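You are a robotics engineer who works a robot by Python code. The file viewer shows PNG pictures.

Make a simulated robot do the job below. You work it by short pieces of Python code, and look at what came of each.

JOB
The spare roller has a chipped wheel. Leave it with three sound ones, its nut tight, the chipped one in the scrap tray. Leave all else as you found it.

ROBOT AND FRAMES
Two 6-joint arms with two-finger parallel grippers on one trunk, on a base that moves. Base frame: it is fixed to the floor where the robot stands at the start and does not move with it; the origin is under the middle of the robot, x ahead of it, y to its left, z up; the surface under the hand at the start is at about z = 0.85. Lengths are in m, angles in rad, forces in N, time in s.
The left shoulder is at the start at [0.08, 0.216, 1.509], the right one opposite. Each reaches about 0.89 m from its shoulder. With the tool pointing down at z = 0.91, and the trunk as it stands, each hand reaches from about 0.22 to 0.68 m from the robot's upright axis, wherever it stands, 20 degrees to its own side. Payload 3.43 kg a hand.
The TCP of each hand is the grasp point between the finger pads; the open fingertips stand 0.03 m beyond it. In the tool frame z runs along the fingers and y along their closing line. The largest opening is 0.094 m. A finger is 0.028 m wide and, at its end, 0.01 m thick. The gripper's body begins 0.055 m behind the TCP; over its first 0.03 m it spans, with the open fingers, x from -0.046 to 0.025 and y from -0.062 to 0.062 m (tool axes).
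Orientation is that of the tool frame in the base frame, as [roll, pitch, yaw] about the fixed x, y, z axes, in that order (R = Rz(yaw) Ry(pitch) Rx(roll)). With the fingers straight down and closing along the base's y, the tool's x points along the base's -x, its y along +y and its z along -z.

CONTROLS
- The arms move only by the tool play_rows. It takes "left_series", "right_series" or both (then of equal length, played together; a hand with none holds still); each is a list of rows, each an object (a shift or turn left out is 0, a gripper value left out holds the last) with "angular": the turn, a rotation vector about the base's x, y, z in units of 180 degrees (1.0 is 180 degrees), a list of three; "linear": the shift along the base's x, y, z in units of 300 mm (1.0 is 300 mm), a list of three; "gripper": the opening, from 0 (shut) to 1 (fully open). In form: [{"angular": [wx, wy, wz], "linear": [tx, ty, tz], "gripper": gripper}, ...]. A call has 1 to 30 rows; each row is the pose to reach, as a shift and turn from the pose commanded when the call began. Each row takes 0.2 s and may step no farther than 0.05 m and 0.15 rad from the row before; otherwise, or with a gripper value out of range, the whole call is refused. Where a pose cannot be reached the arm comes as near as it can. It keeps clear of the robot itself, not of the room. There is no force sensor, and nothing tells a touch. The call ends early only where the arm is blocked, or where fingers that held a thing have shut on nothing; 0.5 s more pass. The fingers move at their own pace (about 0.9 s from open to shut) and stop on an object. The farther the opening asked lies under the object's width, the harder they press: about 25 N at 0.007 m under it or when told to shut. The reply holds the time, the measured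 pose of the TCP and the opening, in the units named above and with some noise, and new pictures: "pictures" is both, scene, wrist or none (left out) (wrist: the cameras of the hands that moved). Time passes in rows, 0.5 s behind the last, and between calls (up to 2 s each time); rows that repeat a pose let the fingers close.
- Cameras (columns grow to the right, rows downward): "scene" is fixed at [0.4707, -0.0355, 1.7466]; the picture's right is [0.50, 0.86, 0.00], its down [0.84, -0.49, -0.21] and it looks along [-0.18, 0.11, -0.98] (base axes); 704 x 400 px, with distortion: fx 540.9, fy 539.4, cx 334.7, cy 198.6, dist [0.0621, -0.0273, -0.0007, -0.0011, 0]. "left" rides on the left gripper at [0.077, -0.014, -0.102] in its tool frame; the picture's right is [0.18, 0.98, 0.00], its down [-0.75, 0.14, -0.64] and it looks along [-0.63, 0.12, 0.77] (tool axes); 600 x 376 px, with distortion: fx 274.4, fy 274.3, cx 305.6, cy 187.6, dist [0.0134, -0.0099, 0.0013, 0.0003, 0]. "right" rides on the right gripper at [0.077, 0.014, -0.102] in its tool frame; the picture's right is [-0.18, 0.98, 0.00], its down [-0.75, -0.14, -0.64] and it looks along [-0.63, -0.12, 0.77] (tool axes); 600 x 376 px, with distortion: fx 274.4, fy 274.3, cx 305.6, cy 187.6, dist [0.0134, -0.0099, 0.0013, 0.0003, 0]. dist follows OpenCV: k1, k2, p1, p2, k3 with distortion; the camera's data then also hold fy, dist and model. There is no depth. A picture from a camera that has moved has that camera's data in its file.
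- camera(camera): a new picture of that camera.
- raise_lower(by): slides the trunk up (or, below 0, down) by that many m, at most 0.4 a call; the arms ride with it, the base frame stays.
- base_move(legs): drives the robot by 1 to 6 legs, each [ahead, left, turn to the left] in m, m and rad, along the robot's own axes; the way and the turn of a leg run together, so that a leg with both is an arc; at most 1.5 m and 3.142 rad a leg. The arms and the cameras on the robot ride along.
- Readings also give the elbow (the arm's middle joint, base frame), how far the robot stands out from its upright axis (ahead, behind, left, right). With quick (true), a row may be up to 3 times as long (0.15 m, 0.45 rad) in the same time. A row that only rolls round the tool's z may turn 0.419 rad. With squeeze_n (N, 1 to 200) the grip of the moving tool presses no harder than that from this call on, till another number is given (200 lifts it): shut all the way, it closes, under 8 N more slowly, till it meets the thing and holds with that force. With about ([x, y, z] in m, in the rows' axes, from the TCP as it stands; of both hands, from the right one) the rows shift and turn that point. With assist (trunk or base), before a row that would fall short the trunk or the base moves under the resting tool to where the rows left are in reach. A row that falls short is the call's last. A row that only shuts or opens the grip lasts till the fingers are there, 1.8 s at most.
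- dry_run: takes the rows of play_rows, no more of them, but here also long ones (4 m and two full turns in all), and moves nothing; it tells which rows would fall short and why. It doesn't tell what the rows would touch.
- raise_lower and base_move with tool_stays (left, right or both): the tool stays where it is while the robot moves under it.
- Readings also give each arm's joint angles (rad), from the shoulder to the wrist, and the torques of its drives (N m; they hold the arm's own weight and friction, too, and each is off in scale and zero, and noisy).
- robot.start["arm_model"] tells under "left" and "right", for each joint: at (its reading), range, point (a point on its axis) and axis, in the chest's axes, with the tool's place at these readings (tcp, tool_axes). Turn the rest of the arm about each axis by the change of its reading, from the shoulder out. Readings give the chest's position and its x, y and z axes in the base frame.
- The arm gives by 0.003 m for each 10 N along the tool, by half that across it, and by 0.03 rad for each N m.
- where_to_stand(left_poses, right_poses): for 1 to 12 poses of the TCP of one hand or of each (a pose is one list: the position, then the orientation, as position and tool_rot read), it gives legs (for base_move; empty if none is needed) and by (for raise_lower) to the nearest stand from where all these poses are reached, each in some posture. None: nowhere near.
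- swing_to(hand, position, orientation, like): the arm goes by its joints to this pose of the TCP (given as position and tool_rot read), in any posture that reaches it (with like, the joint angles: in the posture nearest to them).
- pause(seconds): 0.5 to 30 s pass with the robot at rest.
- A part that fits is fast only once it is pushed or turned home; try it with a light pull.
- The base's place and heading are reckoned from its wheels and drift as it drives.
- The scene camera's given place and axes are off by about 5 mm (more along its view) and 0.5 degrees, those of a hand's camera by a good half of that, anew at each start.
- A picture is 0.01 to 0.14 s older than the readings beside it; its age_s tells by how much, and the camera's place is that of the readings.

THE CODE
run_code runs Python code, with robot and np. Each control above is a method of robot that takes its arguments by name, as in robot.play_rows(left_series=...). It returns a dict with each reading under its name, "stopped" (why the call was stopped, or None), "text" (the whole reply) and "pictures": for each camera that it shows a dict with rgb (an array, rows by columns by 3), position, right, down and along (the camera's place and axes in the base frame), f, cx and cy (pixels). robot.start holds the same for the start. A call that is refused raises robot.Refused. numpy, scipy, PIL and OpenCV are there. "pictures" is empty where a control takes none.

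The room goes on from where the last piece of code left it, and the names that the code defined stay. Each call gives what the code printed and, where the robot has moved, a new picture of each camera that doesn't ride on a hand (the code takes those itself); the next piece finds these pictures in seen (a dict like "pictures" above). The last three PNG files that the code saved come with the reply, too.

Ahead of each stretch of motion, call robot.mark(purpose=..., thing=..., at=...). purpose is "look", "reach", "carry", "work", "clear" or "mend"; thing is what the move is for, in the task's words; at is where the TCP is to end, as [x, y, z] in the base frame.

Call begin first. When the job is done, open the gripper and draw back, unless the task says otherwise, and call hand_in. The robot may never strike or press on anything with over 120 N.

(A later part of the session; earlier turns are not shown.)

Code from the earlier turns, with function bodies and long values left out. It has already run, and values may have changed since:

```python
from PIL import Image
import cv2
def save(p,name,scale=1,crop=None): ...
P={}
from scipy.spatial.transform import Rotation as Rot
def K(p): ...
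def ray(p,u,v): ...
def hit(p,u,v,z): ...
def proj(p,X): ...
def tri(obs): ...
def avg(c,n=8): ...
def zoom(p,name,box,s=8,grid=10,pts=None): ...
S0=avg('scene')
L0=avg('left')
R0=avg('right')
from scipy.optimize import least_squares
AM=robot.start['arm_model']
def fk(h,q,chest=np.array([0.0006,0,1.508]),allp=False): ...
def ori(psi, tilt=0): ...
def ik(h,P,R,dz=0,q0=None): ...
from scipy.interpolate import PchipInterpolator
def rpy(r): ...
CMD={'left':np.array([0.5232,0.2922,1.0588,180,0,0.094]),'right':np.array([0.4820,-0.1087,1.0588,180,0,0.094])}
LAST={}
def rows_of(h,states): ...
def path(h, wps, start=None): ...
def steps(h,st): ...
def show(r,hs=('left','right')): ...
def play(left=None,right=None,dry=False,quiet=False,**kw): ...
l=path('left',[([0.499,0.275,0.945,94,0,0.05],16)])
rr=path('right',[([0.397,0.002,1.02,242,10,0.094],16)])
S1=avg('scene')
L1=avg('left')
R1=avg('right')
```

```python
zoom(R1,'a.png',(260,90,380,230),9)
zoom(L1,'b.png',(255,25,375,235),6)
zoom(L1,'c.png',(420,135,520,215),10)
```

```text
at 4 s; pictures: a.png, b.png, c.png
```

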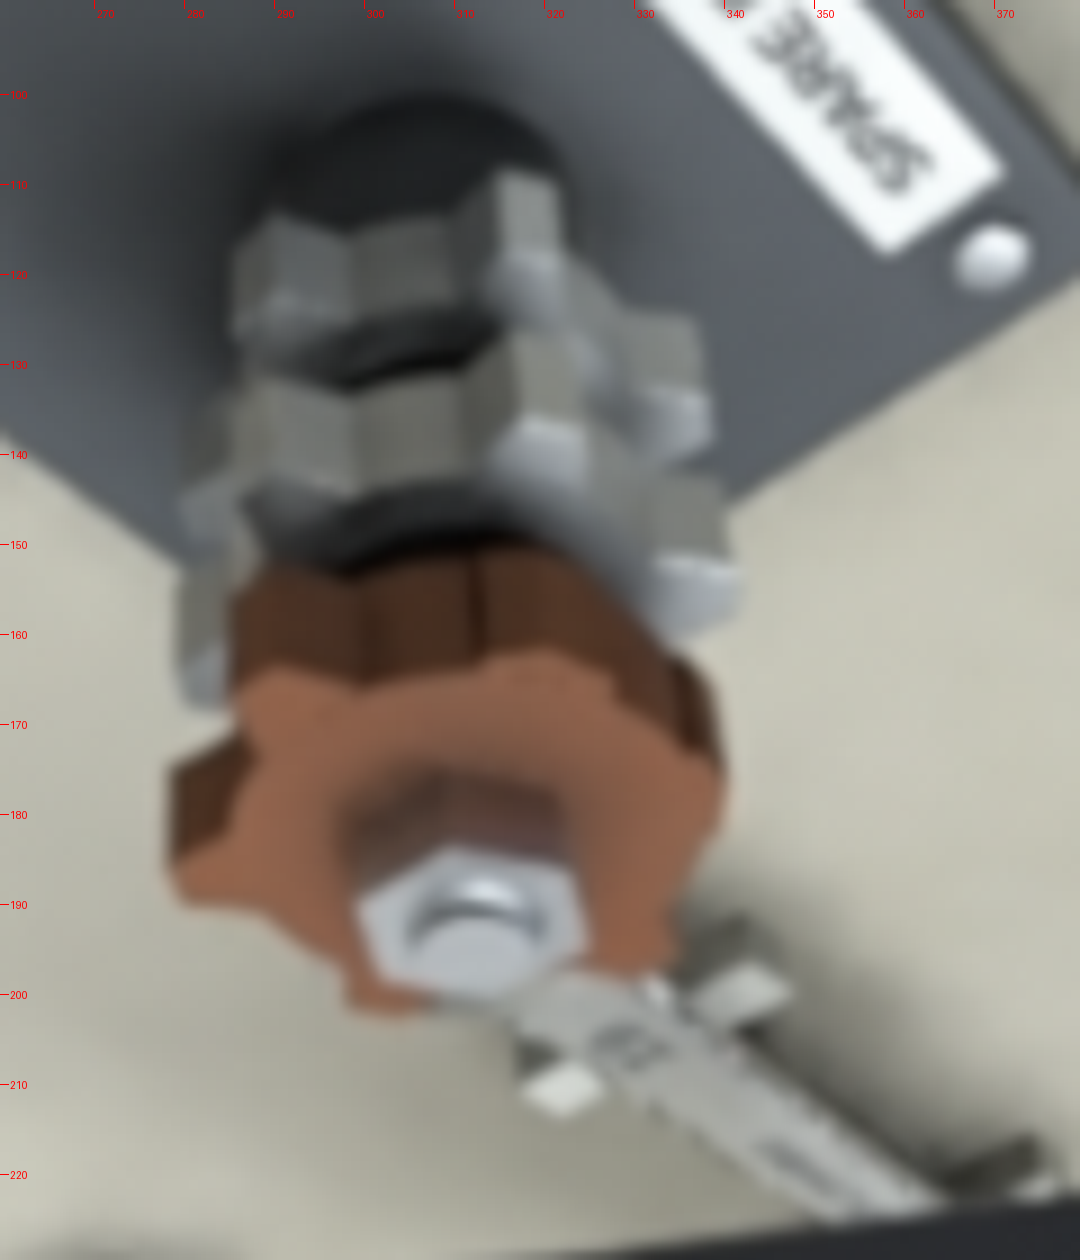

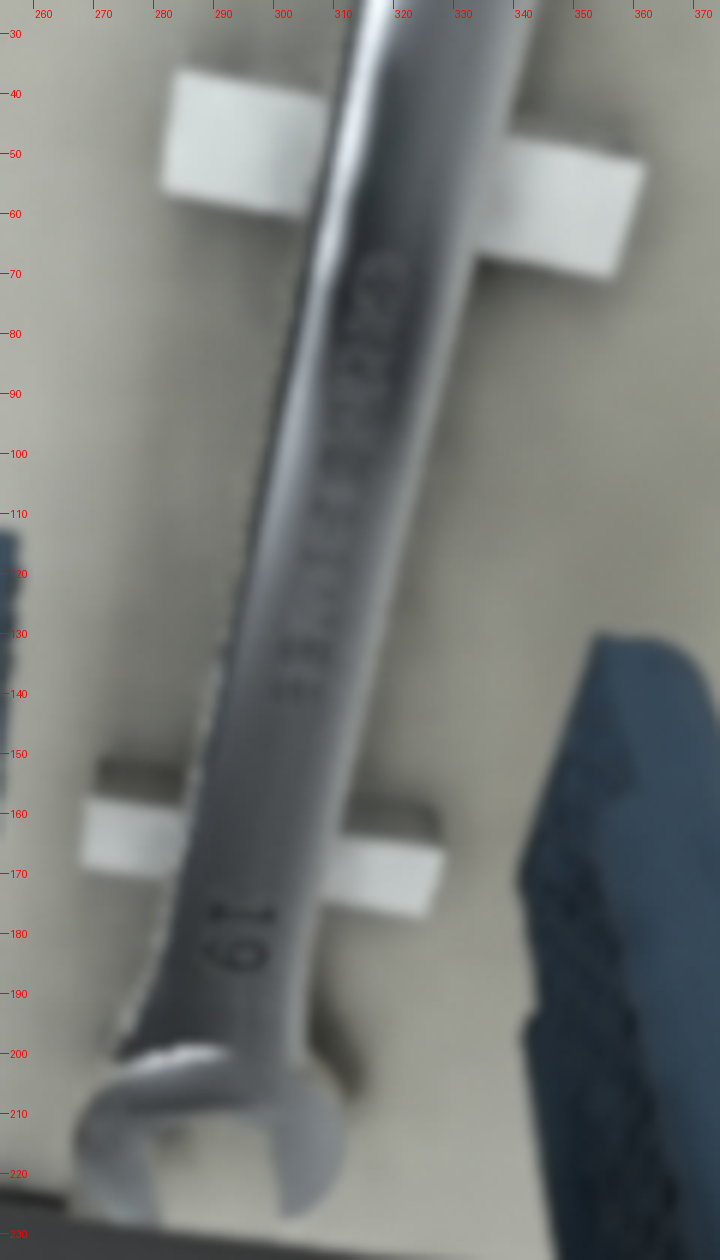

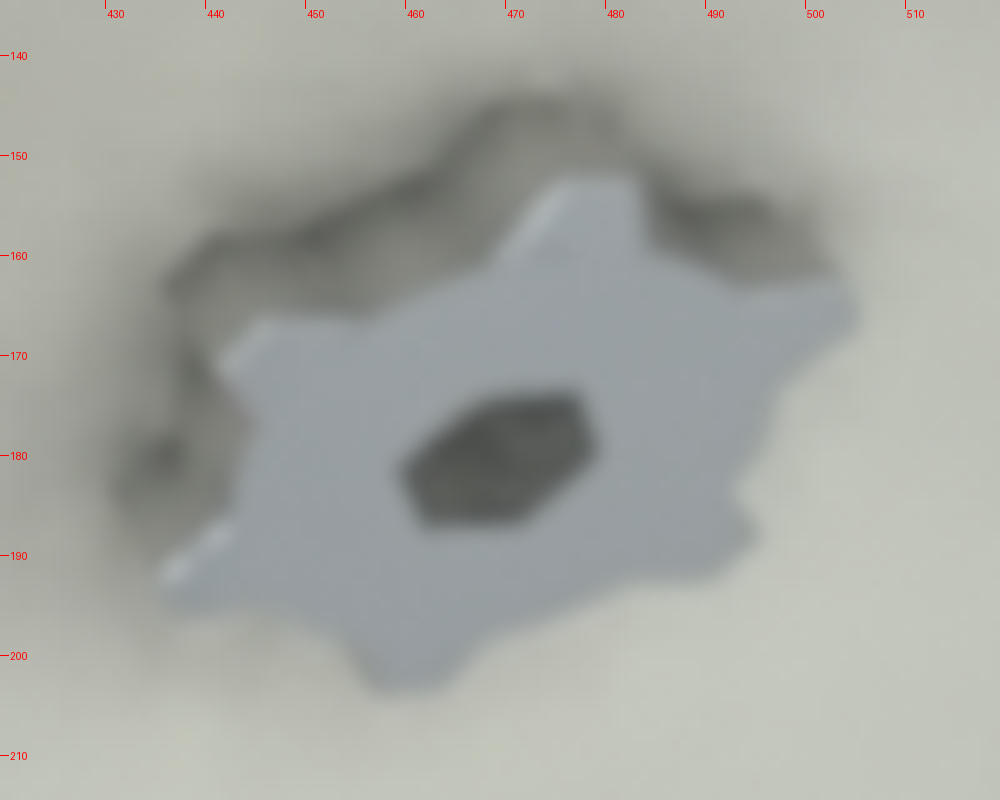

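```python
from scipy import ndimage as ndi
from PIL import ImageDraw
def samp(p,uv):
    im=p['rgb'].astype(float);uv=np.asarray(uv)
    return np.stack([ndi.map_coordinates(im[...,c],[uv[...,1],uv[...,0]],order=3,mode='nearest') for c in range(3)],-1)
def edgepts(p,pts,nrm,w=2.5):
    t=np.arange(-w,w+.01,.1)
    g=samp(p,pts[:,None,:]+t[None,:,None]*nrm[:,None,:])
    m=np.linalg.norm(ndi.gaussian_filter1d(g,4,axis=1,order=1,mode='nearest'),axis=2)
    k=m.argmax(1);return pts+t[k][:,None]*nrm,m.max(1)*10
def line_ref(p,a,b,w=2.5,f=(.2,.8)):
    a=np.array(a,float);b=np.array(b,float);d=(b-a)/np.linalg.norm(b-a);n=np.array([-d[1],d[0]])
    s=np.linspace(*f,12);e,_=edgepts(p,a+s[:,None]*(b-a),np.tile(n,(12,1)),w)
    o=(e-a)@n;c=np.polyfit(s,o,1) if np.linalg.norm(b-a)>14 else [0,np.median(o)]
    return a+n*c[1],b+n*(c[0]+c[1])
def isect(l1,l2):
    h=lambda l:np.cross(np.r_[l[0],1],np.r_[l[1],1]);x=np.cross(h(l1),h(l2));return x[:2]/x[2]
def poly_ref(p,pts,closed=True,w=2.0):
    pts=[np.array(x,float) for x in pts];n=len(pts)
    for it in range(3):
        L=[line_ref(p,pts[i],pts[(i+1)%n],w) for i in range(n if closed else n-1)]
        pts=[isect(L[i-1],L[i]) for i in range(n)] if closed else [L[0][0]]+[isect(L[i-1],L[i]) for i in range(1,n-1)]+[L[-1][1]]
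    return np.array(pts)
def blob(p,u,v,r):
    c=np.array([u,v],float)
    for it in range(3):
        a=np.linspace(0,2*np.pi,36,endpoint=False);n=np.stack([np.cos(a),np.sin(a)],1)
        e,_=edgepts(p,c+r*n,n,max(1.5,r*.5));c=np.array(cv2.fitEllipse(e.astype(np.float32))[0])
    return c
def montage(items,name,R=10,s=8,cols=8):
    W=2*R*s;n=len(items);M=Image.new('RGB',(cols*W,((n-1)//cols+1)*W))
    for i,(lab,p,(u,v)) in enumerate(items):
        x0=int(round(u))-R;y0=int(round(v))-R
        im=Image.fromarray(p['rgb']).crop((x0,y0,x0+2*R,y0+2*R)).resize((W,W),Image.BICUBIC);d=ImageDraw.Draw(im)
        X=(u-x0+.5)*s;Y=(v-y0+.5)*s;d.ellipse([X-2,Y-2,X+2,Y+2],fill=(255,0,0));d.text((2,2),lab,fill=(255,255,0))
        M.paste(im,((i%cols)*W,(i//cols)*W))
    M.save(name)
IM={'S0':S0,'S1':S1,'L0':L0,'L1':L1,'R0':R0,'R1':R1}
OB=[]
def ob(n,i,uv,s=0.3): OB.append((n,i,np.array(uv,float),s))
for n,i,u,v,r_ in [('sc1','S0',341,252.7,2.6),('sc2','S0',387,221,2.6),('sc4','S0',374,300.3,2.6),('sc1','R1',311.6,52,5),('sc2','R1',369.8,118.2,3.8),('sc4','R1',243,116,4),('sc4','R0',443.3,36.5,5),
  ('g1','S0',438.3,183,1.8),('g2','S0',436,170.7,3.6),('g3','S0',431.8,150.8,3.6),('g1','L1',129.3,130,4),('g2','L1',97.5,113.7,8.5),('g3','L1',39.3,85,9.5),('g4','S0',429.3,138.8,1.8),('g4','R1',485.7,152.3,2.6),
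  ('sg1','S1',598.5,244,1.3),('sg1','L1',582.3,30,7),('sg1','L0',350.3,161.6,2)]:
    if n!='sg1' or i!='S1': ob(n,i,blob(IM[i],u,v,r_),0.5 if n[:2]=='sc' else .3)
ob('sg2','L1',blob(L1,500.6,6.7,5));ob('sg2','L0',blob(L0,351,130.3,2))
hexS=poly_ref(S0,[(545,315.5),(550,318),(550,323.5),(545.5,326.3),(540.5,323.3),(540.3,318)],w=1.2)
hexL1=poly_ref(L1,[(468,174),(477.5,173.3),(479.6,180),(471.5,187),(461.5,187.5),(459,181)])
hexL0=poly_ref(L0,[(248.5,152.6),(254.3,154.5),(255.8,160),(251,163),(245,161),(243.6,156)],w=1.2)
ob('wh','S0',hexS.mean(0));ob('wh','L1',hexL1.mean(0));ob('wh','L0',hexL0.mean(0))
nutS=poly_ref(S0,[(382,246.3),(390,246.3),(394,253),(390.3,260.3),(382.7,260.5),(378.6,253.5)],w=1.2)
nutR=poly_ref(R1,[(310,183.3),(322.6,186),(325.3,195.3),(315,201.3),(302,198.7),(299,189.7)],w=1.2)
ob('nut','S0',nutS.mean(0));ob('nut','R1',nutR.mean(0))
def chain(names,i,pts,s=.5):
    q=poly_ref(IM[i],pts,False,1.5)
    for n,x in zip(names,q[1:-1]): ob(n,i,x,s)
chain(['ra','rb'],'L1',[(306,40.5),(283.5,35.8),(281,56.5),(302,60.3)])
chain(['rc','rd'],'L1',[(341,47.3),(362.5,51.5),(356.7,71),(336,66.7)])
chain(['re','rf'],'L1',[(283,159.5),(269.3,157.5),(267.8,169),(280,170.5)])
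chain(['rg','rh'],'L1',[(313,163.5),(329,166),(325.5,177.3),(310,174.7)])
chain(['ra','rb'],'S0',[(521.3,212.5),(516.5,206),(510.5,210),(515.5,216.5)])
chain(['re','rf'],'S0',[(478,242.5),(473.6,236),(467.8,240),(472.5,246.5)])
chain(['rg','rh'],'S0',[(487,254),(492,260.8),(486.5,264.8),(481.5,258)])
chain(['ra','rb'],'L0',[(333.3,30),(335.7,11.5),(322.7,9.7),(321,28)])
chain(['rc','rd'],'L0',[(329,53),(327,67.5),(315.5,66.3),(317,52)])
chain(['rg','rh'],'L0',[(239.5,41),(240,57.3),(228,56),(227.3,41)])
chain(['p4'],'S0',[(345,273),(372,311.5),(410,284.5)]);chain(['p4'],'R0',[(429,10),(428.5,52.3),(480,39)]);chain(['p4'],'R1',[(270,70),(227.5,113.5),(265,142)])
chain(['la','lb'],'S0',[(360,234.5),(381,220.3),(386.5,228.2),(365,243)]);chain(['la','lb'],'R1',[(345,79),(371.5,109),(358.3,118.2),(335,93)])
chain(['lc','ld'],'S0',[(360,234.5),(342.3,247),(348,255),(365,243)]);chain(['lc','ld'],'R1',[(345,79),(322.5,52.5),(309,65.5),(335,93)])
montage([(n+' '+i,IM[i],uv) for n,i,uv,s in OB],'a.png',cols=9)
zoom(L1,'b.png',(200,95,410,245),6);zoom(R1,'c.png',(150,85,470,255),4)
```

```text
at 4 s; pictures: a.png, b.png, c.png
```

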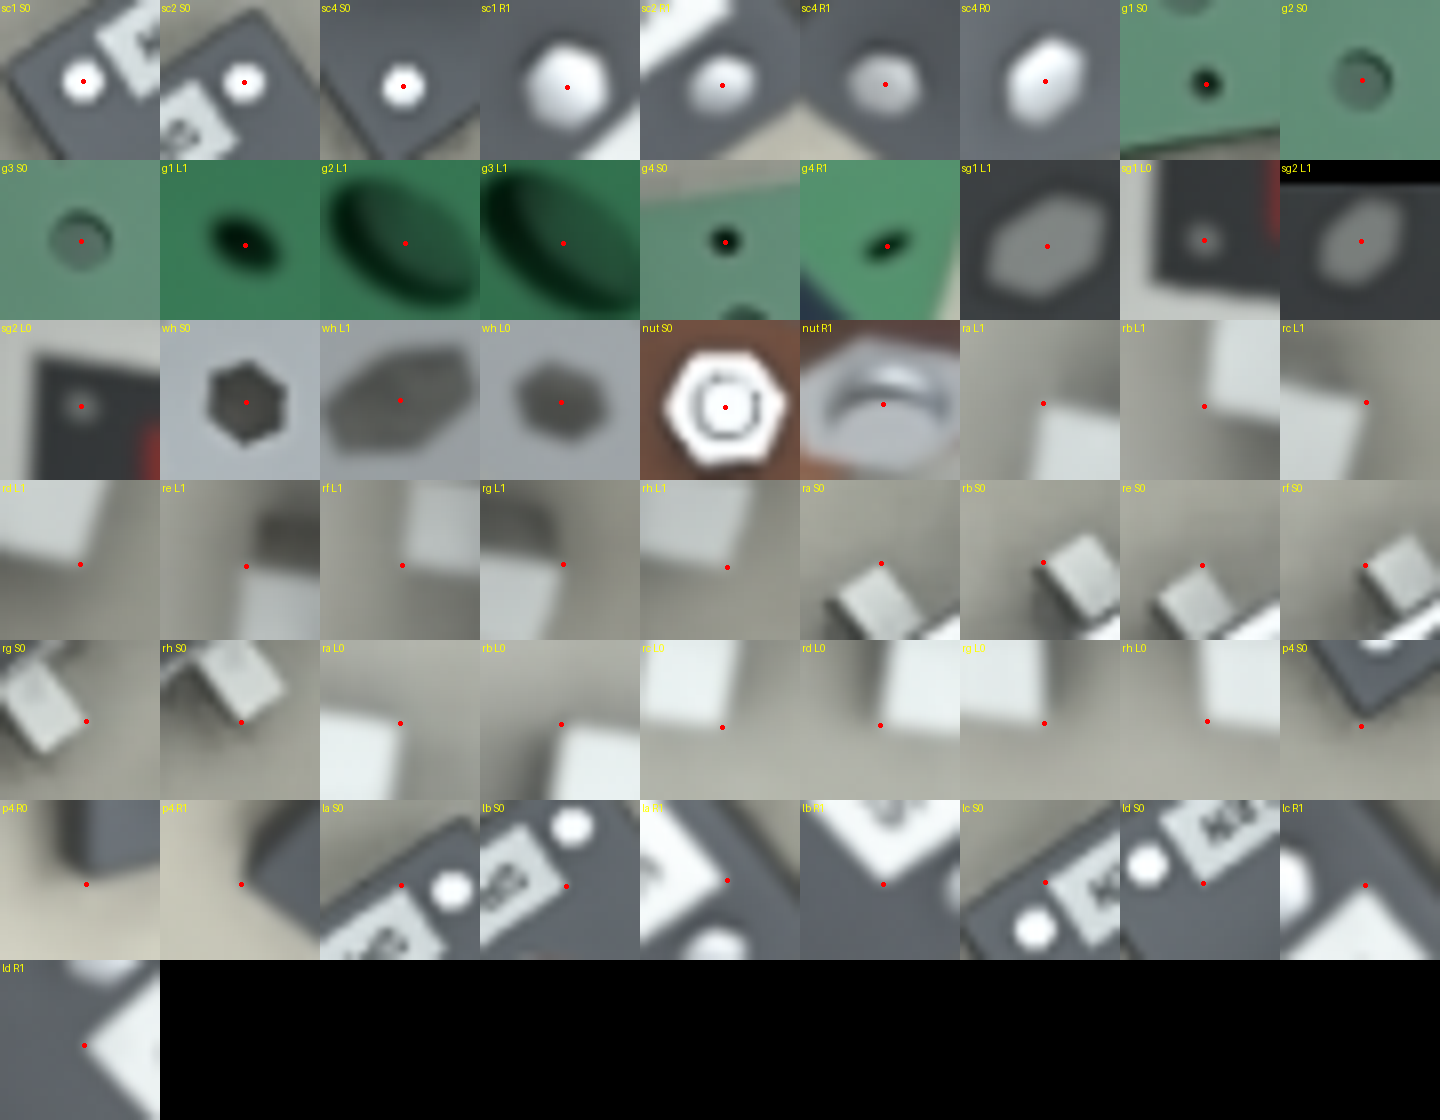

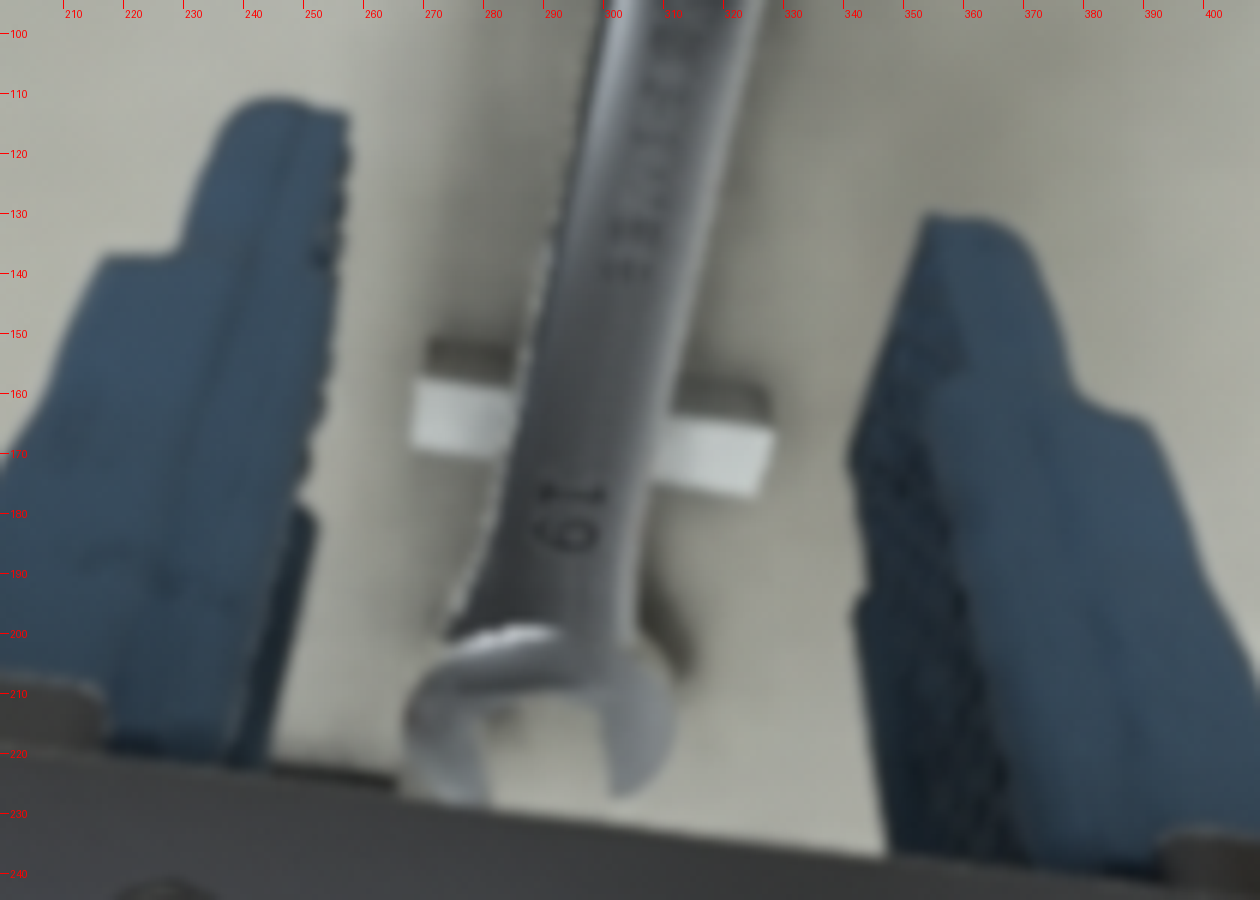

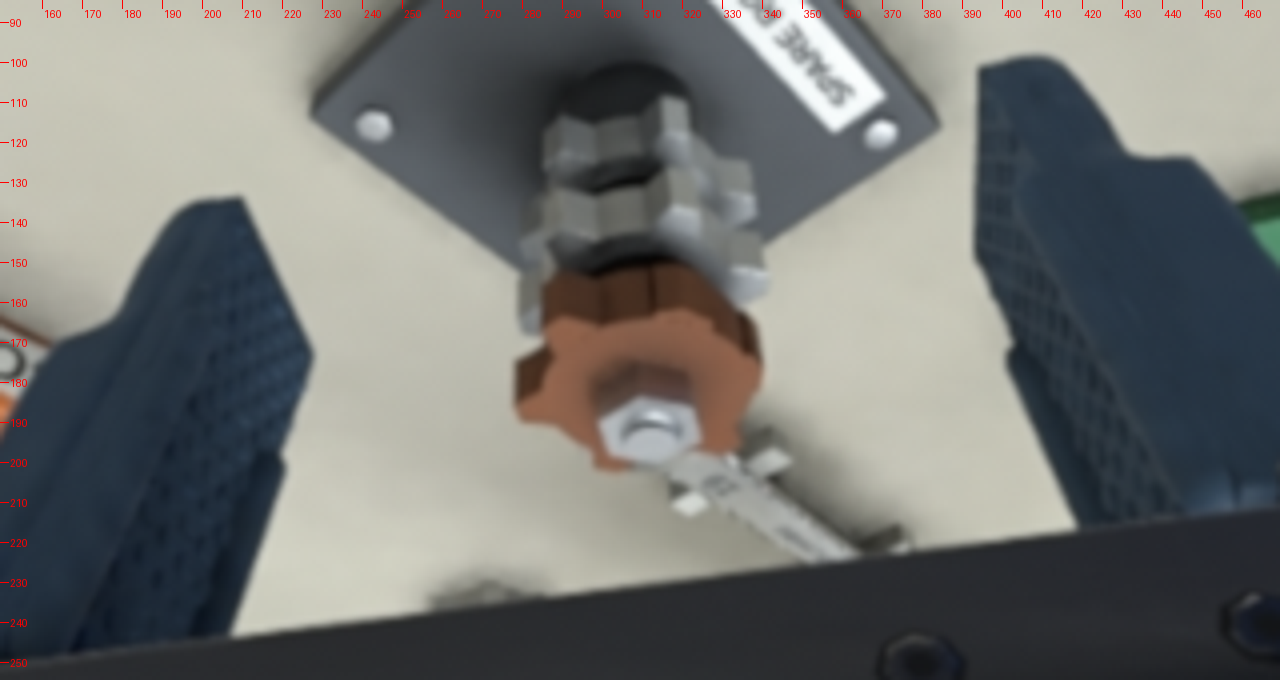

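```python
def mount(h):
    s=1 if h=='left' else -1
    al=np.array([-0.6313,0.1186*s,0.7664]);al/=np.linalg.norm(al)
    ri=np.array([0.1846*s,0.9828,0]);ri-=al*(al@ri);ri/=np.linalg.norm(ri)
    p=dict(P[h]);p.update(position=np.array([0.077,-0.0144*s,-0.102]),right=ri,along=al,down=np.cross(al,ri));return p
MT={'L':mount('left'),'R':mount('right')}
def corr(p,c):
    A=np.stack([p['right'],p['down'],p['along']],1);U,_,V=np.linalg.svd(A);A=U@V
    q=dict(p);q['position']=p['position']+A@c[:3];B=A@Rot.from_rotvec(c[3:6]).as_matrix()
    q['right'],q['down'],q['along']=B.T;return q
# tool-frame features: (cam, kind, sign y, gap, uv)
TF=[('L','near',-1,.05,(258,113)),('L','near',1,.05,(353.5,129.5)),('L','far',1,.05,(340.3,170.5)),
    ('L','near',-1,.094,(214.6,105.6)),('L','far',-1,.094,(215.8,151)),
    ('R','near',-1,.094,(210.3,133.3)),('R','far',-1,.094,(228.3,173)),('R','near',1,.094,(393.8,101.2)),('R','far',1,.094,(393,148))]
q=poly_ref(L0,[(400,137),(392.5,136.5),(376,175),(381,197)],False,1.5);TF+=[('L','near',1,.094,tuple(q[1])),('L','far',1,.094,tuple(q[2]))]
for cam,p,us in [('L',L1,[(146,241),(226.5,249.5),(401,269.5),(466,277)]),('R',R0,[(122,281),(191.5,273),(380,251.5),(467.5,241.5)])]:
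    for (k,sg),(u,v) in zip([('so',-1),('si',-1),('si',1),('so',1)],us):
        TF.append((cam,k,sg,0,tuple(blob(p,u,v,9.5))))
montage([(c+k,{'L':L1 if g!=.094 else L0,'R':R0}[c],uv) for c,k,s,g,uv in TF],'a.png',R=14,s=6,cols=7)
def BA(verbose=True):
    names=sorted({o[0] for o in OB});ims=sorted({o[1] for o in OB if o[1][0]!='S'})
    X0=[tri([(IM[i],*uv) for n,i,uv,s in OB if n==m])[0] for m in names]
    def un(x):
        C={k:x[6*j:6*j+6] for j,k in enumerate('SLR')};g=x[18:25];o=25
        D={k:x[o+6*j:o+6*j+6] for j,k in enumerate(ims)};o+=6*len(ims)
        return C,g,D,dict(zip(names,x[o:].reshape(-1,3)))
    def f(x):
        C,g,D,X=un(x);res=[]
        cams={i:corr(IM[i],C[i[0]]+D.get(i,0)) for i in {o[1] for o in OB}}
        for n,i,uv,s in OB: res+=list((proj(cams[i],X[n])[0]-uv)/s)
        mc={k:corr(MT[k],C[k]) for k in 'LR'}
        for c,k,sg,gap,uv in TF:
            Y={'near':[g[0],sg*(gap/2+g[6]),g[1]],'far':[-g[0],sg*(gap/2+g[6]),g[1]],'si':[g[2],sg*g[4],g[3]],'so':[g[2],sg*g[5],g[3]]}[k]
            res+=list((proj(mc[c],Y)[0]-uv)/(np.array([.5,2]) if k=='far' else .6))
        for k in 'SLR':
            a=1 if k=='S' else .6
            res+=list(C[k][:3]/(np.array([.005,.005,.008])*a))+list(C[k][3:]/(.009*a))
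        for k in ims: res+=list(D[k][:3]/.0003)+list(D[k][3:]/.001)
        res+=[(g[1]-.03)/.0007,g[6]/.0005,(g[2]-.025)/.002]
        return np.array(res)
    x0=np.r_[np.zeros(18),.014,.03,.025,-.06,.02,.04,0,np.zeros(6*len(ims)),np.ravel(X0)]
    s=least_squares(f,x0,x_scale=.001,loss='soft_l1',f_scale=2)
    C,g,D,X=un(s.x)
    if verbose:
        print('rms',np.sqrt(np.mean(s.fun**2)));sd=np.sqrt(np.diag(np.linalg.inv(s.jac.T@s.jac)))
        for j,k in enumerate('SLR'): print(k,C[k][:3]*1000,np.degrees(C[k][3:]),'sd',sd[6*j:6*j+3]*1000)
        print('g',g)
        for k in D: print(k,D[k]*1000)
        for j,n in enumerate(names): print(n,X[n],np.round(sd[25+6*len(ims)+3*j:][:3]*1000,1))
        for j,o in enumerate(OB):
            if np.abs(s.fun[2*j:2*j+2]).max()>2.2: print('big',o[:2],s.fun[2*j:2*j+2])
        print(np.round(s.fun[2*len(OB):2*len(OB)+2*len(TF)],1))
    return C,X
CAL,XP=BA()
```

```text
rms 0.36767663710288706
S [-0.9592  4.9842 -4.9808] [-0.0267  0.1409  0.0281] sd [4.1551 3.344  2.6645]
L [ 1.4755 -0.1715 -1.8393] [-0.0583  0.1267 -0.1365] sd [0.331  0.6163 0.9955]
R [0.5001 0.7927 3.0902] [0.0746 0.3101 0.0675] sd [0.345  0.6055 0.9634]
g [ 0.0135  0.0298  0.0241 -0.064   0.0214  0.0389  0.0006]
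L0 [-0.0281 -0.0041  0.0271 -0.018  -0.0299 -0.1284]
L1 [ 0.0856  0.0435  0.0629 -0.112   0.3327  0.0146]
R0 [ 0.1821  0.1534 -0.0078 -0.4425  0.5502  0.4981]
R1 [ 0.1787 -0.2033 -0.127   0.7635  0.5143  0.1755]
g1 [0.3774 0.2231 0.8613] [0.6 0.5 1.2]
g2 [0.357  0.2312 0.8612] [0.7 0.5 1.2]
g3 [0.3235 0.2441 0.8611] [0.8 0.5 1.2]
g4 [0.304  0.2512 0.863 ] [0.8 1.1 1.8]
la [0.3833 0.1056 0.863 ] [0.6 1.2 2.2]
lb [0.3998 0.1063 0.8637] [0.7 1.2 2.2]
lc [0.3892 0.0276 0.863 ] [0.7 1.1 2.9]
ld [0.4056 0.0289 0.863 ] [0.8 1.1 2.7]
nut [0.44   0.07   0.9662] [0.7 0.9 1.3]
p4 [0.5034 0.016  0.8613] [1.  0.8 2.2]
ra [0.4766 0.3142 0.8612] [0.4 0.4 1.6]
rb [0.4774 0.3023 0.8607] [0.4 0.5 1.6]
rc [0.5259 0.3179 0.8614] [0.7 0.5 2.3]
rd [0.5267 0.3061 0.8615] [0.7 0.5 2.2]
re [0.4832 0.2248 0.8606] [0.5 0.7 1.5]
rf [0.484 0.213 0.861] [0.5 0.8 1.5]
rg [0.5327 0.2285 0.8604] [0.5 0.6 1.5]
rh [0.5334 0.2168 0.8611] [0.5 0.6 1.5]
sc1 [0.3969 0.0208 0.8646] [0.7 1.1 2.9]
sc2 [0.3899 0.1137 0.8648] [0.7 1.2 2.2]
sc4 [0.4897 0.0273 0.8649] [0.9 0.8 2.1]
sg1 [0.6033 0.3599 0.9117] [1.2 0.6 1.5]
sg2 [0.5835 0.3593 0.8772] [1.1 0.5 2. ]
wh [0.6532 0.246  0.8633] [0.8 0.6 1.4]
[ 0.4 -0.1  0.3  0.4 -0.2 -0.4 -0.1 -0.6 -0.4 -0.4 -0.6  0.2  0.3  0.3 -0.2  0.1 -0.7  0.  -1.1 -0.   0.5  0.6  0.2 -0.1 -0.4  0.4  0.4 -0.2 -0.1
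  0.  -0.8  1.   1.3  0.2  0.2 -0.8 -0.5 -0.3]
at 4 s; pictures: a.png
```

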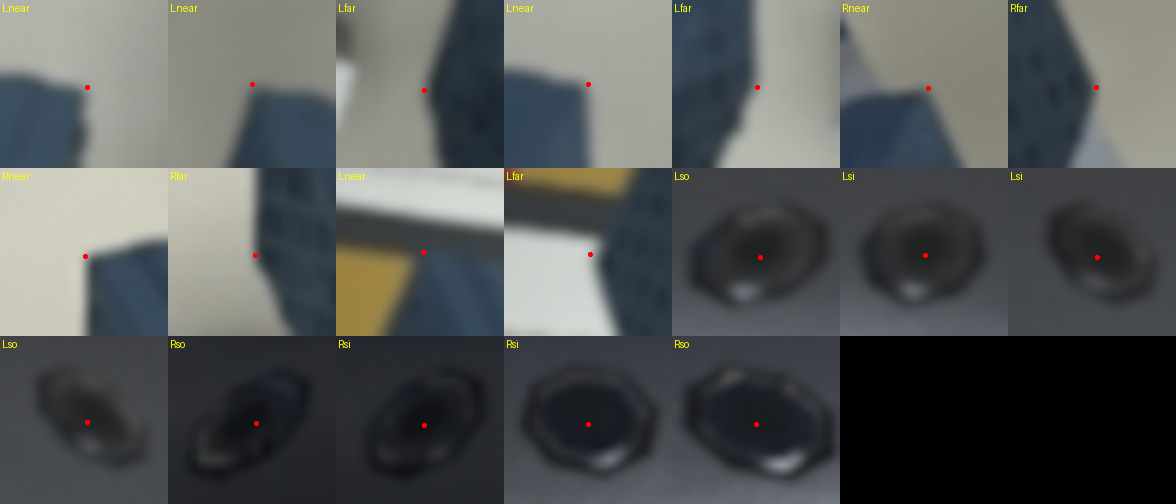

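```python
def cs(p): return corr(p,CAL['S'])
def cl(p): return corr(p,CAL['L'])
def cr(p): return corr(p,CAL['R'])
def ortho(p,c,half,z,res=0.0001):
    # top view: x up, y left
    n=int(2*half/res);a=(np.arange(n)-n/2+.5)*res
    X,Y=np.meshgrid(c[0]-a,c[1]-a,indexing='ij')
    D=np.stack([X,Y,np.full_like(X,z)],-1)-p['position']
    x=D@p['right']/(D@p['along']);y=D@p['down']/(D@p['along']);k1,k2,p1,p2,_=p['dist'];r2=x*x+y*y;k=1+k1*r2+k2*r2*r2
    u=p['f']*(x*k+2*p1*x*y+p2*(r2+2*x*x))+p['cx'];v=p['fy']*(y*k+p1*(r2+2*y*y)+2*p2*x*y)+p['cy']
    return cv2.remap(p['rgb'],u.astype(np.float32),v.astype(np.float32),cv2.INTER_CUBIC)
def orthos(items,name,c,half,N=600,grid=.01,polys=()):
    M=Image.new('RGB',(N*len(items),N));res=2*half/N
    for i,(p,z) in enumerate(items):
        im=Image.fromarray(ortho(p,c,half,z,res));d=ImageDraw.Draw(im)
        px=lambda q:(N/2-(q[1]-c[1])/res-.5,N/2-(q[0]-c[0])/res-.5)
        for x in np.arange(np.ceil((c[0]-half)/grid),(c[0]+half)/grid)*grid:
            d.text((0,px((x,0))[1]-5),'%.3f'%x,fill=(255,0,0))
            for y in np.arange(np.ceil((c[1]-half)/grid),(c[1]+half)/grid)*grid:
                u,v=px((x,y));d.ellipse([u-1,v-1,u+1,v+1],fill=(255,0,0));d.text((u-12,0),'%.3f'%y,fill=(255,0,0))
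        for pl in polys: d.line([px(q) for q in pl],fill=(0,255,0))
        M.paste(im,(i*N,0))
    M.save(name)
def hexinfo(p,uv,z):
    X=np.array([hit(p,*q,z) for q in uv]);c=X.mean(0);d=(X-c)[:,0]+1j*(X-c)[:,1]
    return c,round(np.degrees(np.angle(np.sum(d**6))/6)%60,2),round(np.abs(d).mean()*3**.5*1000,2)
print('nut',hexinfo(cs(S0),nutS,.9662),hexinfo(cr(R1),nutR,.9662))
print('wheel',hexinfo(cs(S0),hexS,.8633),hexinfo(cl(L0),hexL0,.8633),hexinfo(cl(L1),hexL1,.8633))
orthos([(cs(S0),.867),(cl(L0),.867),(cl(L1),.867)],'a.png',(.513,.168),.035,N=520)
orthos([(cs(S0),.864),(cl(L0),.864),(cl(L1),.864)],'b.png',(.505,.27),.06,N=520)
orthos([(cs(S0),.956),(cr(R1),.956)],'c.png',(.44,.07),.035,N=700)
for uv in [(312,40),(339.5,40),(300,95),(326,95),(287,150),(312.5,150)]: print(uv,hit(cl(L1),*uv,.864))
for z in (.846,.848,.85,.852): print(z,proj(cl(L1),[[.4832,.2248,z],[.5327,.2285,z]]))
```

```text
nut (array([0.4398, 0.0702, 0.9662]), np.float64(0.84), np.float64(19.74)) (array([0.4408, 0.0704, 0.9662]), np.float64(3.0), np.float64(19.22))
wheel (array([0.6531, 0.2461, 0.8633]), np.float64(28.07), np.float64(14.57)) (array([0.6532, 0.2458, 0.8633]), np.float64(16.98), np.float64(13.85)) (array([0.653 , 0.246 , 0.8633]), np.float64(17.41), np.float64(14.36))
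(312, 40) [0.4934 0.3169 0.864 ]
(339.5, 40) [0.5094 0.3211 0.864 ]
(300, 95) [0.4945 0.2825 0.864 ]
(326, 95) [0.5116 0.2869 0.864 ]
(287, 150) [0.4951 0.2374 0.864 ]
(312.5, 150) [0.5144 0.2424 0.864 ]
0.846 [[271.2985 147.8863]
 [327.892  156.5266]]
0.848 [[271.0801 149.1389]
 [328.042  157.8041]]
0.85 [[270.8587 150.4082]
 [328.1938 159.098 ]]
0.852 [[270.6344 151.6943]
 [328.3477 160.4087]]
at 4 s; pictures: a.png, b.png, c.png
```

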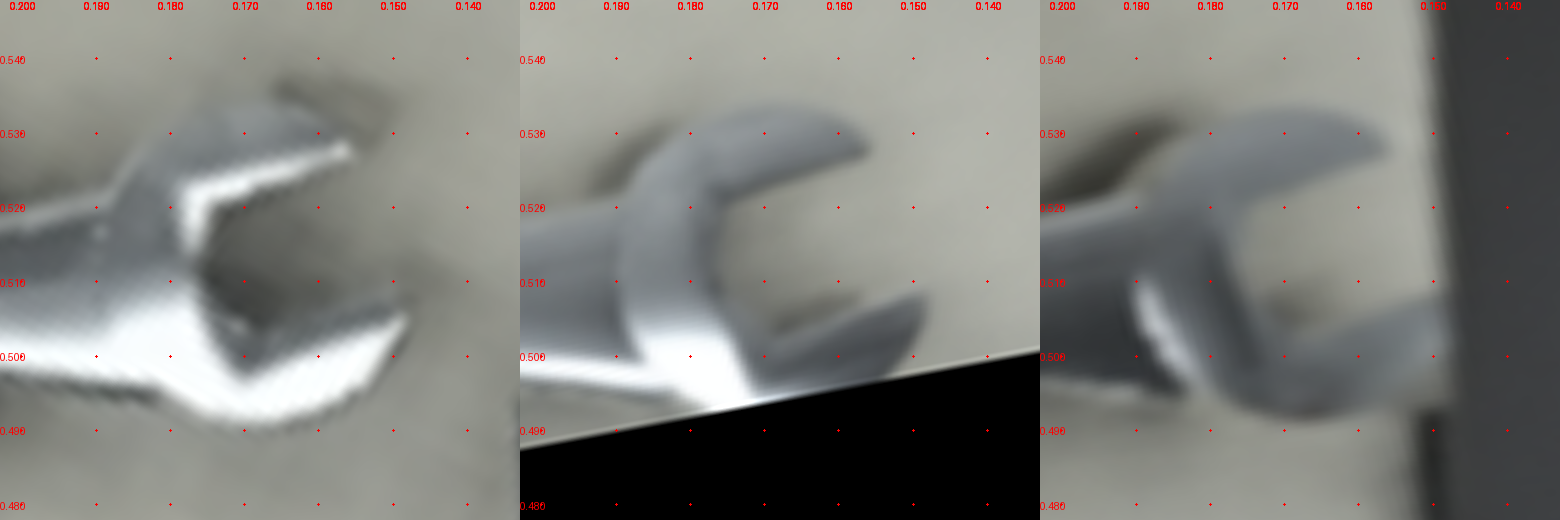

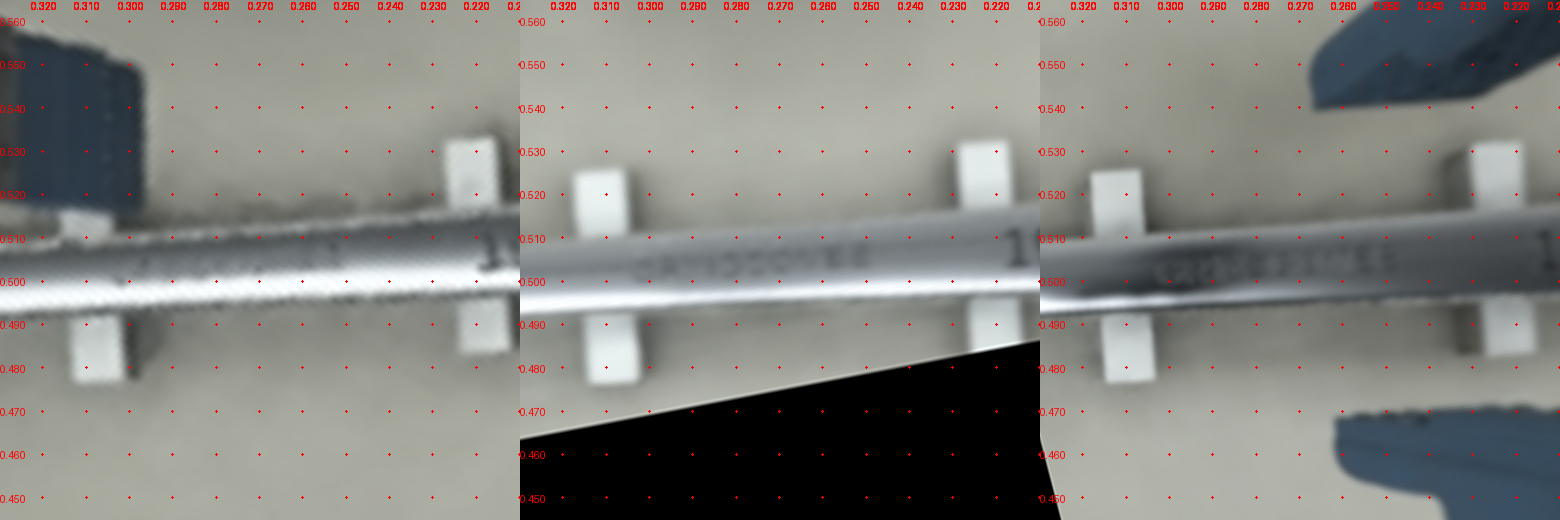

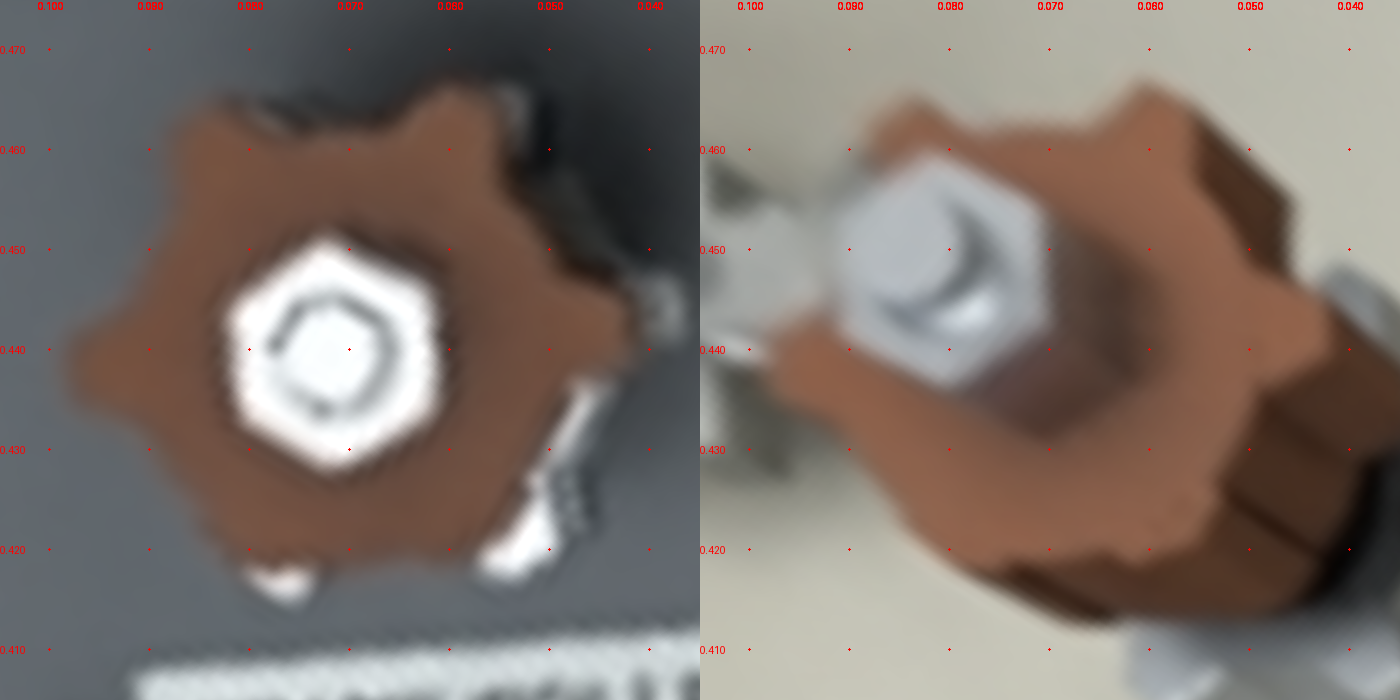

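```python
robot.mark(purpose='reach',thing='spanner',at=[0.5034,0.282,0.885])
l=path('left',[([0.5036,0.2825,0.8855,94.3,0,0.034],6)])
l+=[np.r_[l[-1][:5],0.0]]
r=play(l,pictures='wrist')
def mnt(r,h):
    p=r['pictures'][h];R=rpy(r[h+'_tool_rot']);return R.T@(p['position']-np.array(r[h+'_position'])),R.T@np.stack([p['right'],p['down'],p['along']],1)
print(mnt(r,'left'));print(MT['L']['right'],MT['L']['down'],MT['L']['along'])
L2=avg('left');S2=avg('scene');save(L2,'a.png',2)
orthos([(cs(S1),.867),(cs(S2),.867)],'b.png',(.513,.168),.035,N=520)
```

```text
left pos [0.5029 0.2822 0.8854] err mm [-0.7 -0.3 -0.1] rot err deg [-0.06  0.09 -0.11] gap 0.019
   q [0.157, 0.227, 0.0, 1.229, 0.0, -1.457, -1.655] tau [-0.19, 13.83, -0.59, 5.54, 0.07, 0.16, 0.18]
t 6.0 stopped None chest [0.0006, -0.0001, 1.508]
(array([ 0.0775, -0.0148, -0.1016]), array([[ 0.1837, -0.7546, -0.63  ],
       [ 0.983 ,  0.1416,  0.1171],
       [ 0.0009, -0.6408,  0.7678]]))
[ 0.1846  0.9828 -0.    ] [-0.7532  0.1415 -0.6424] [-0.6313  0.1186  0.7664]
at 6 s; pictures: scene, a.png, b.png
```

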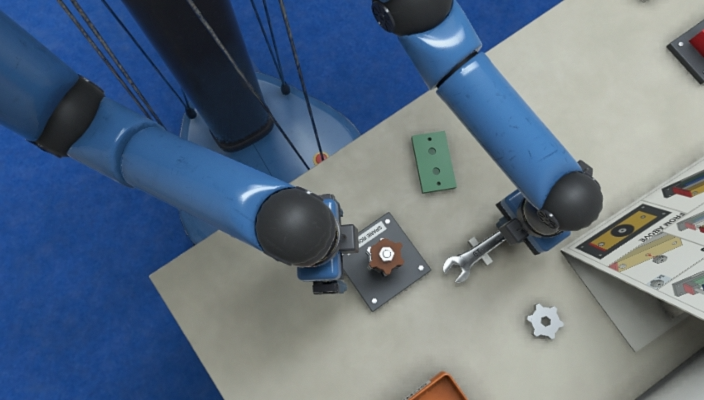

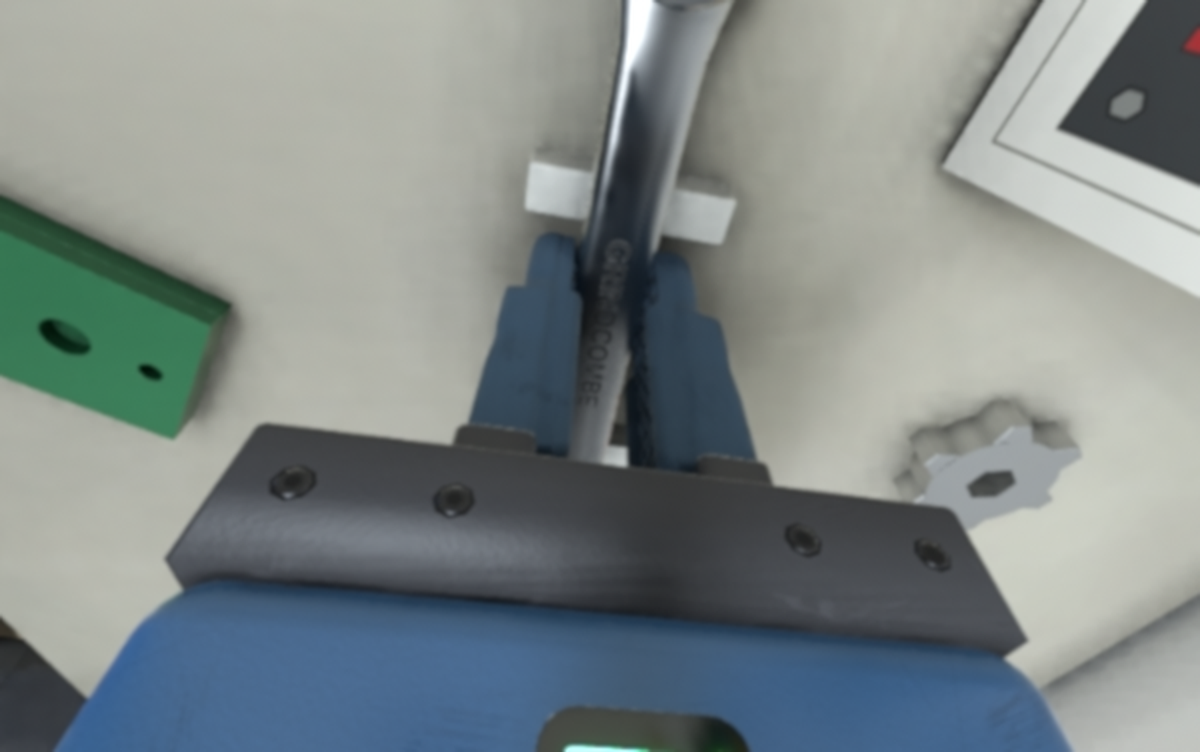

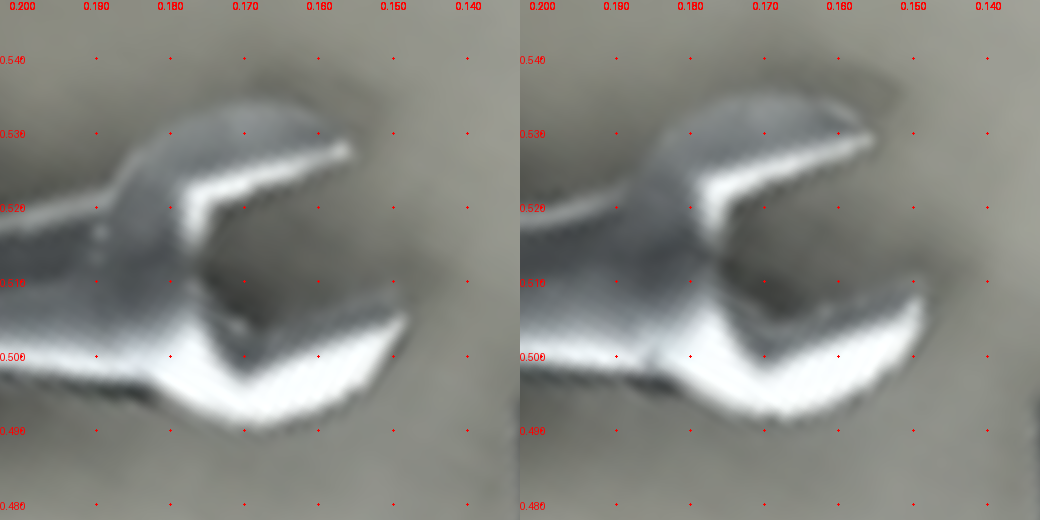

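```python
def Rz2(a): a=np.radians(a);return np.array([[np.cos(a),-np.sin(a)],[np.sin(a),np.cos(a)]])
def u2(a): a=np.radians(a);return np.array([np.cos(a),np.sin(a)])
def toolpose(p,k):
    m=MT[k];A=np.stack([p['right'],p['down'],p['along']],1);U,_,V=np.linalg.svd(A);A=U@V
    R=A@np.stack([m['right'],m['down'],m['along']],1).T;return p['position']-R@m['position'],R
def terr(p,h):
    t,R=toolpose(p,h[0].upper());c=CMD[h]
    return np.round((t-c[:3])*1000,2),np.round(np.degrees(Rot.from_matrix(R@ori(c[3],c[4]).T).as_rotvec()),2)
print(terr(L2,'left'))
GRASP=CMD['left'].copy()
SP={'off':Rz2(-94.3)@np.array([0.0111,-0.1188]),'dz':-0.0215,'da':195.5}
def seat2tcp(s):  # s: seat x,y,z, jaw direction, 0, gap
    psi=s[3]-SP['da'];return np.r_[s[:2]-Rz2(psi)@SP['off'],s[2]-SP['dz'],psi,0,s[5]]
def tcp2seat(c): return np.r_[c[:2]+Rz2(c[3])@SP['off'],c[2]+SP['dz'],c[3]+SP['da'],0,c[5]]
def spath(wps): return [seat2tcp(s) for s in path('left',wps,start=tcp2seat(CMD['left']))]
NUT=np.array([0.4402,0.0702])
pre=NUT-0.029*u2(242)
l=spath([([0.5147,0.1637,0.89,289.8,0,0],3),([0.492,0.138,0.972,266,0,0],6),([pre[0],pre[1],0.9645,242,0,0],7)])
print(steps('left',l),l[-1])
robot.mark(purpose='carry',thing='spanner',at=[float(x) for x in l[-1][:3]])
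r=play(l)
L3=avg('left');S3=avg('scene');R3=avg('right');print(terr(L3,'left'))
zoom(R3,'a.png',(265,150,365,240),10)
orthos([(cs(S3),.9675),(cr(R3),.9675)],'b.png',(.45,.088),.04,N=750)
```

```text
(array([-1.37,  0.31, -0.71]), array([ 0.04,  0.17, -0.16]))
(np.float64(0.019726508575823407), 0.09106840997011066) [ 0.5344  0.1838  0.986  46.5     0.      0.    ]
left pos [0.5343 0.1816 0.9845] err mm [-0.1 -2.2 -1.5] rot err deg [ 0.18  0.19 -0.21] gap 0.019
   q [-0.073, 0.281, 0.0, 1.466, -0.002, -1.749, -2.26] tau [-0.3, 16.2, -0.3, 6.36, 0.12, 0.16, 0.15]
t 9.8 stopped None chest [0.0007, -0.0, 1.508]
(array([-0.82, -0.92, -2.18]), array([ 0.17,  0.01, -0.24]))
at 10 s; pictures: scene, a.png, b.png
```

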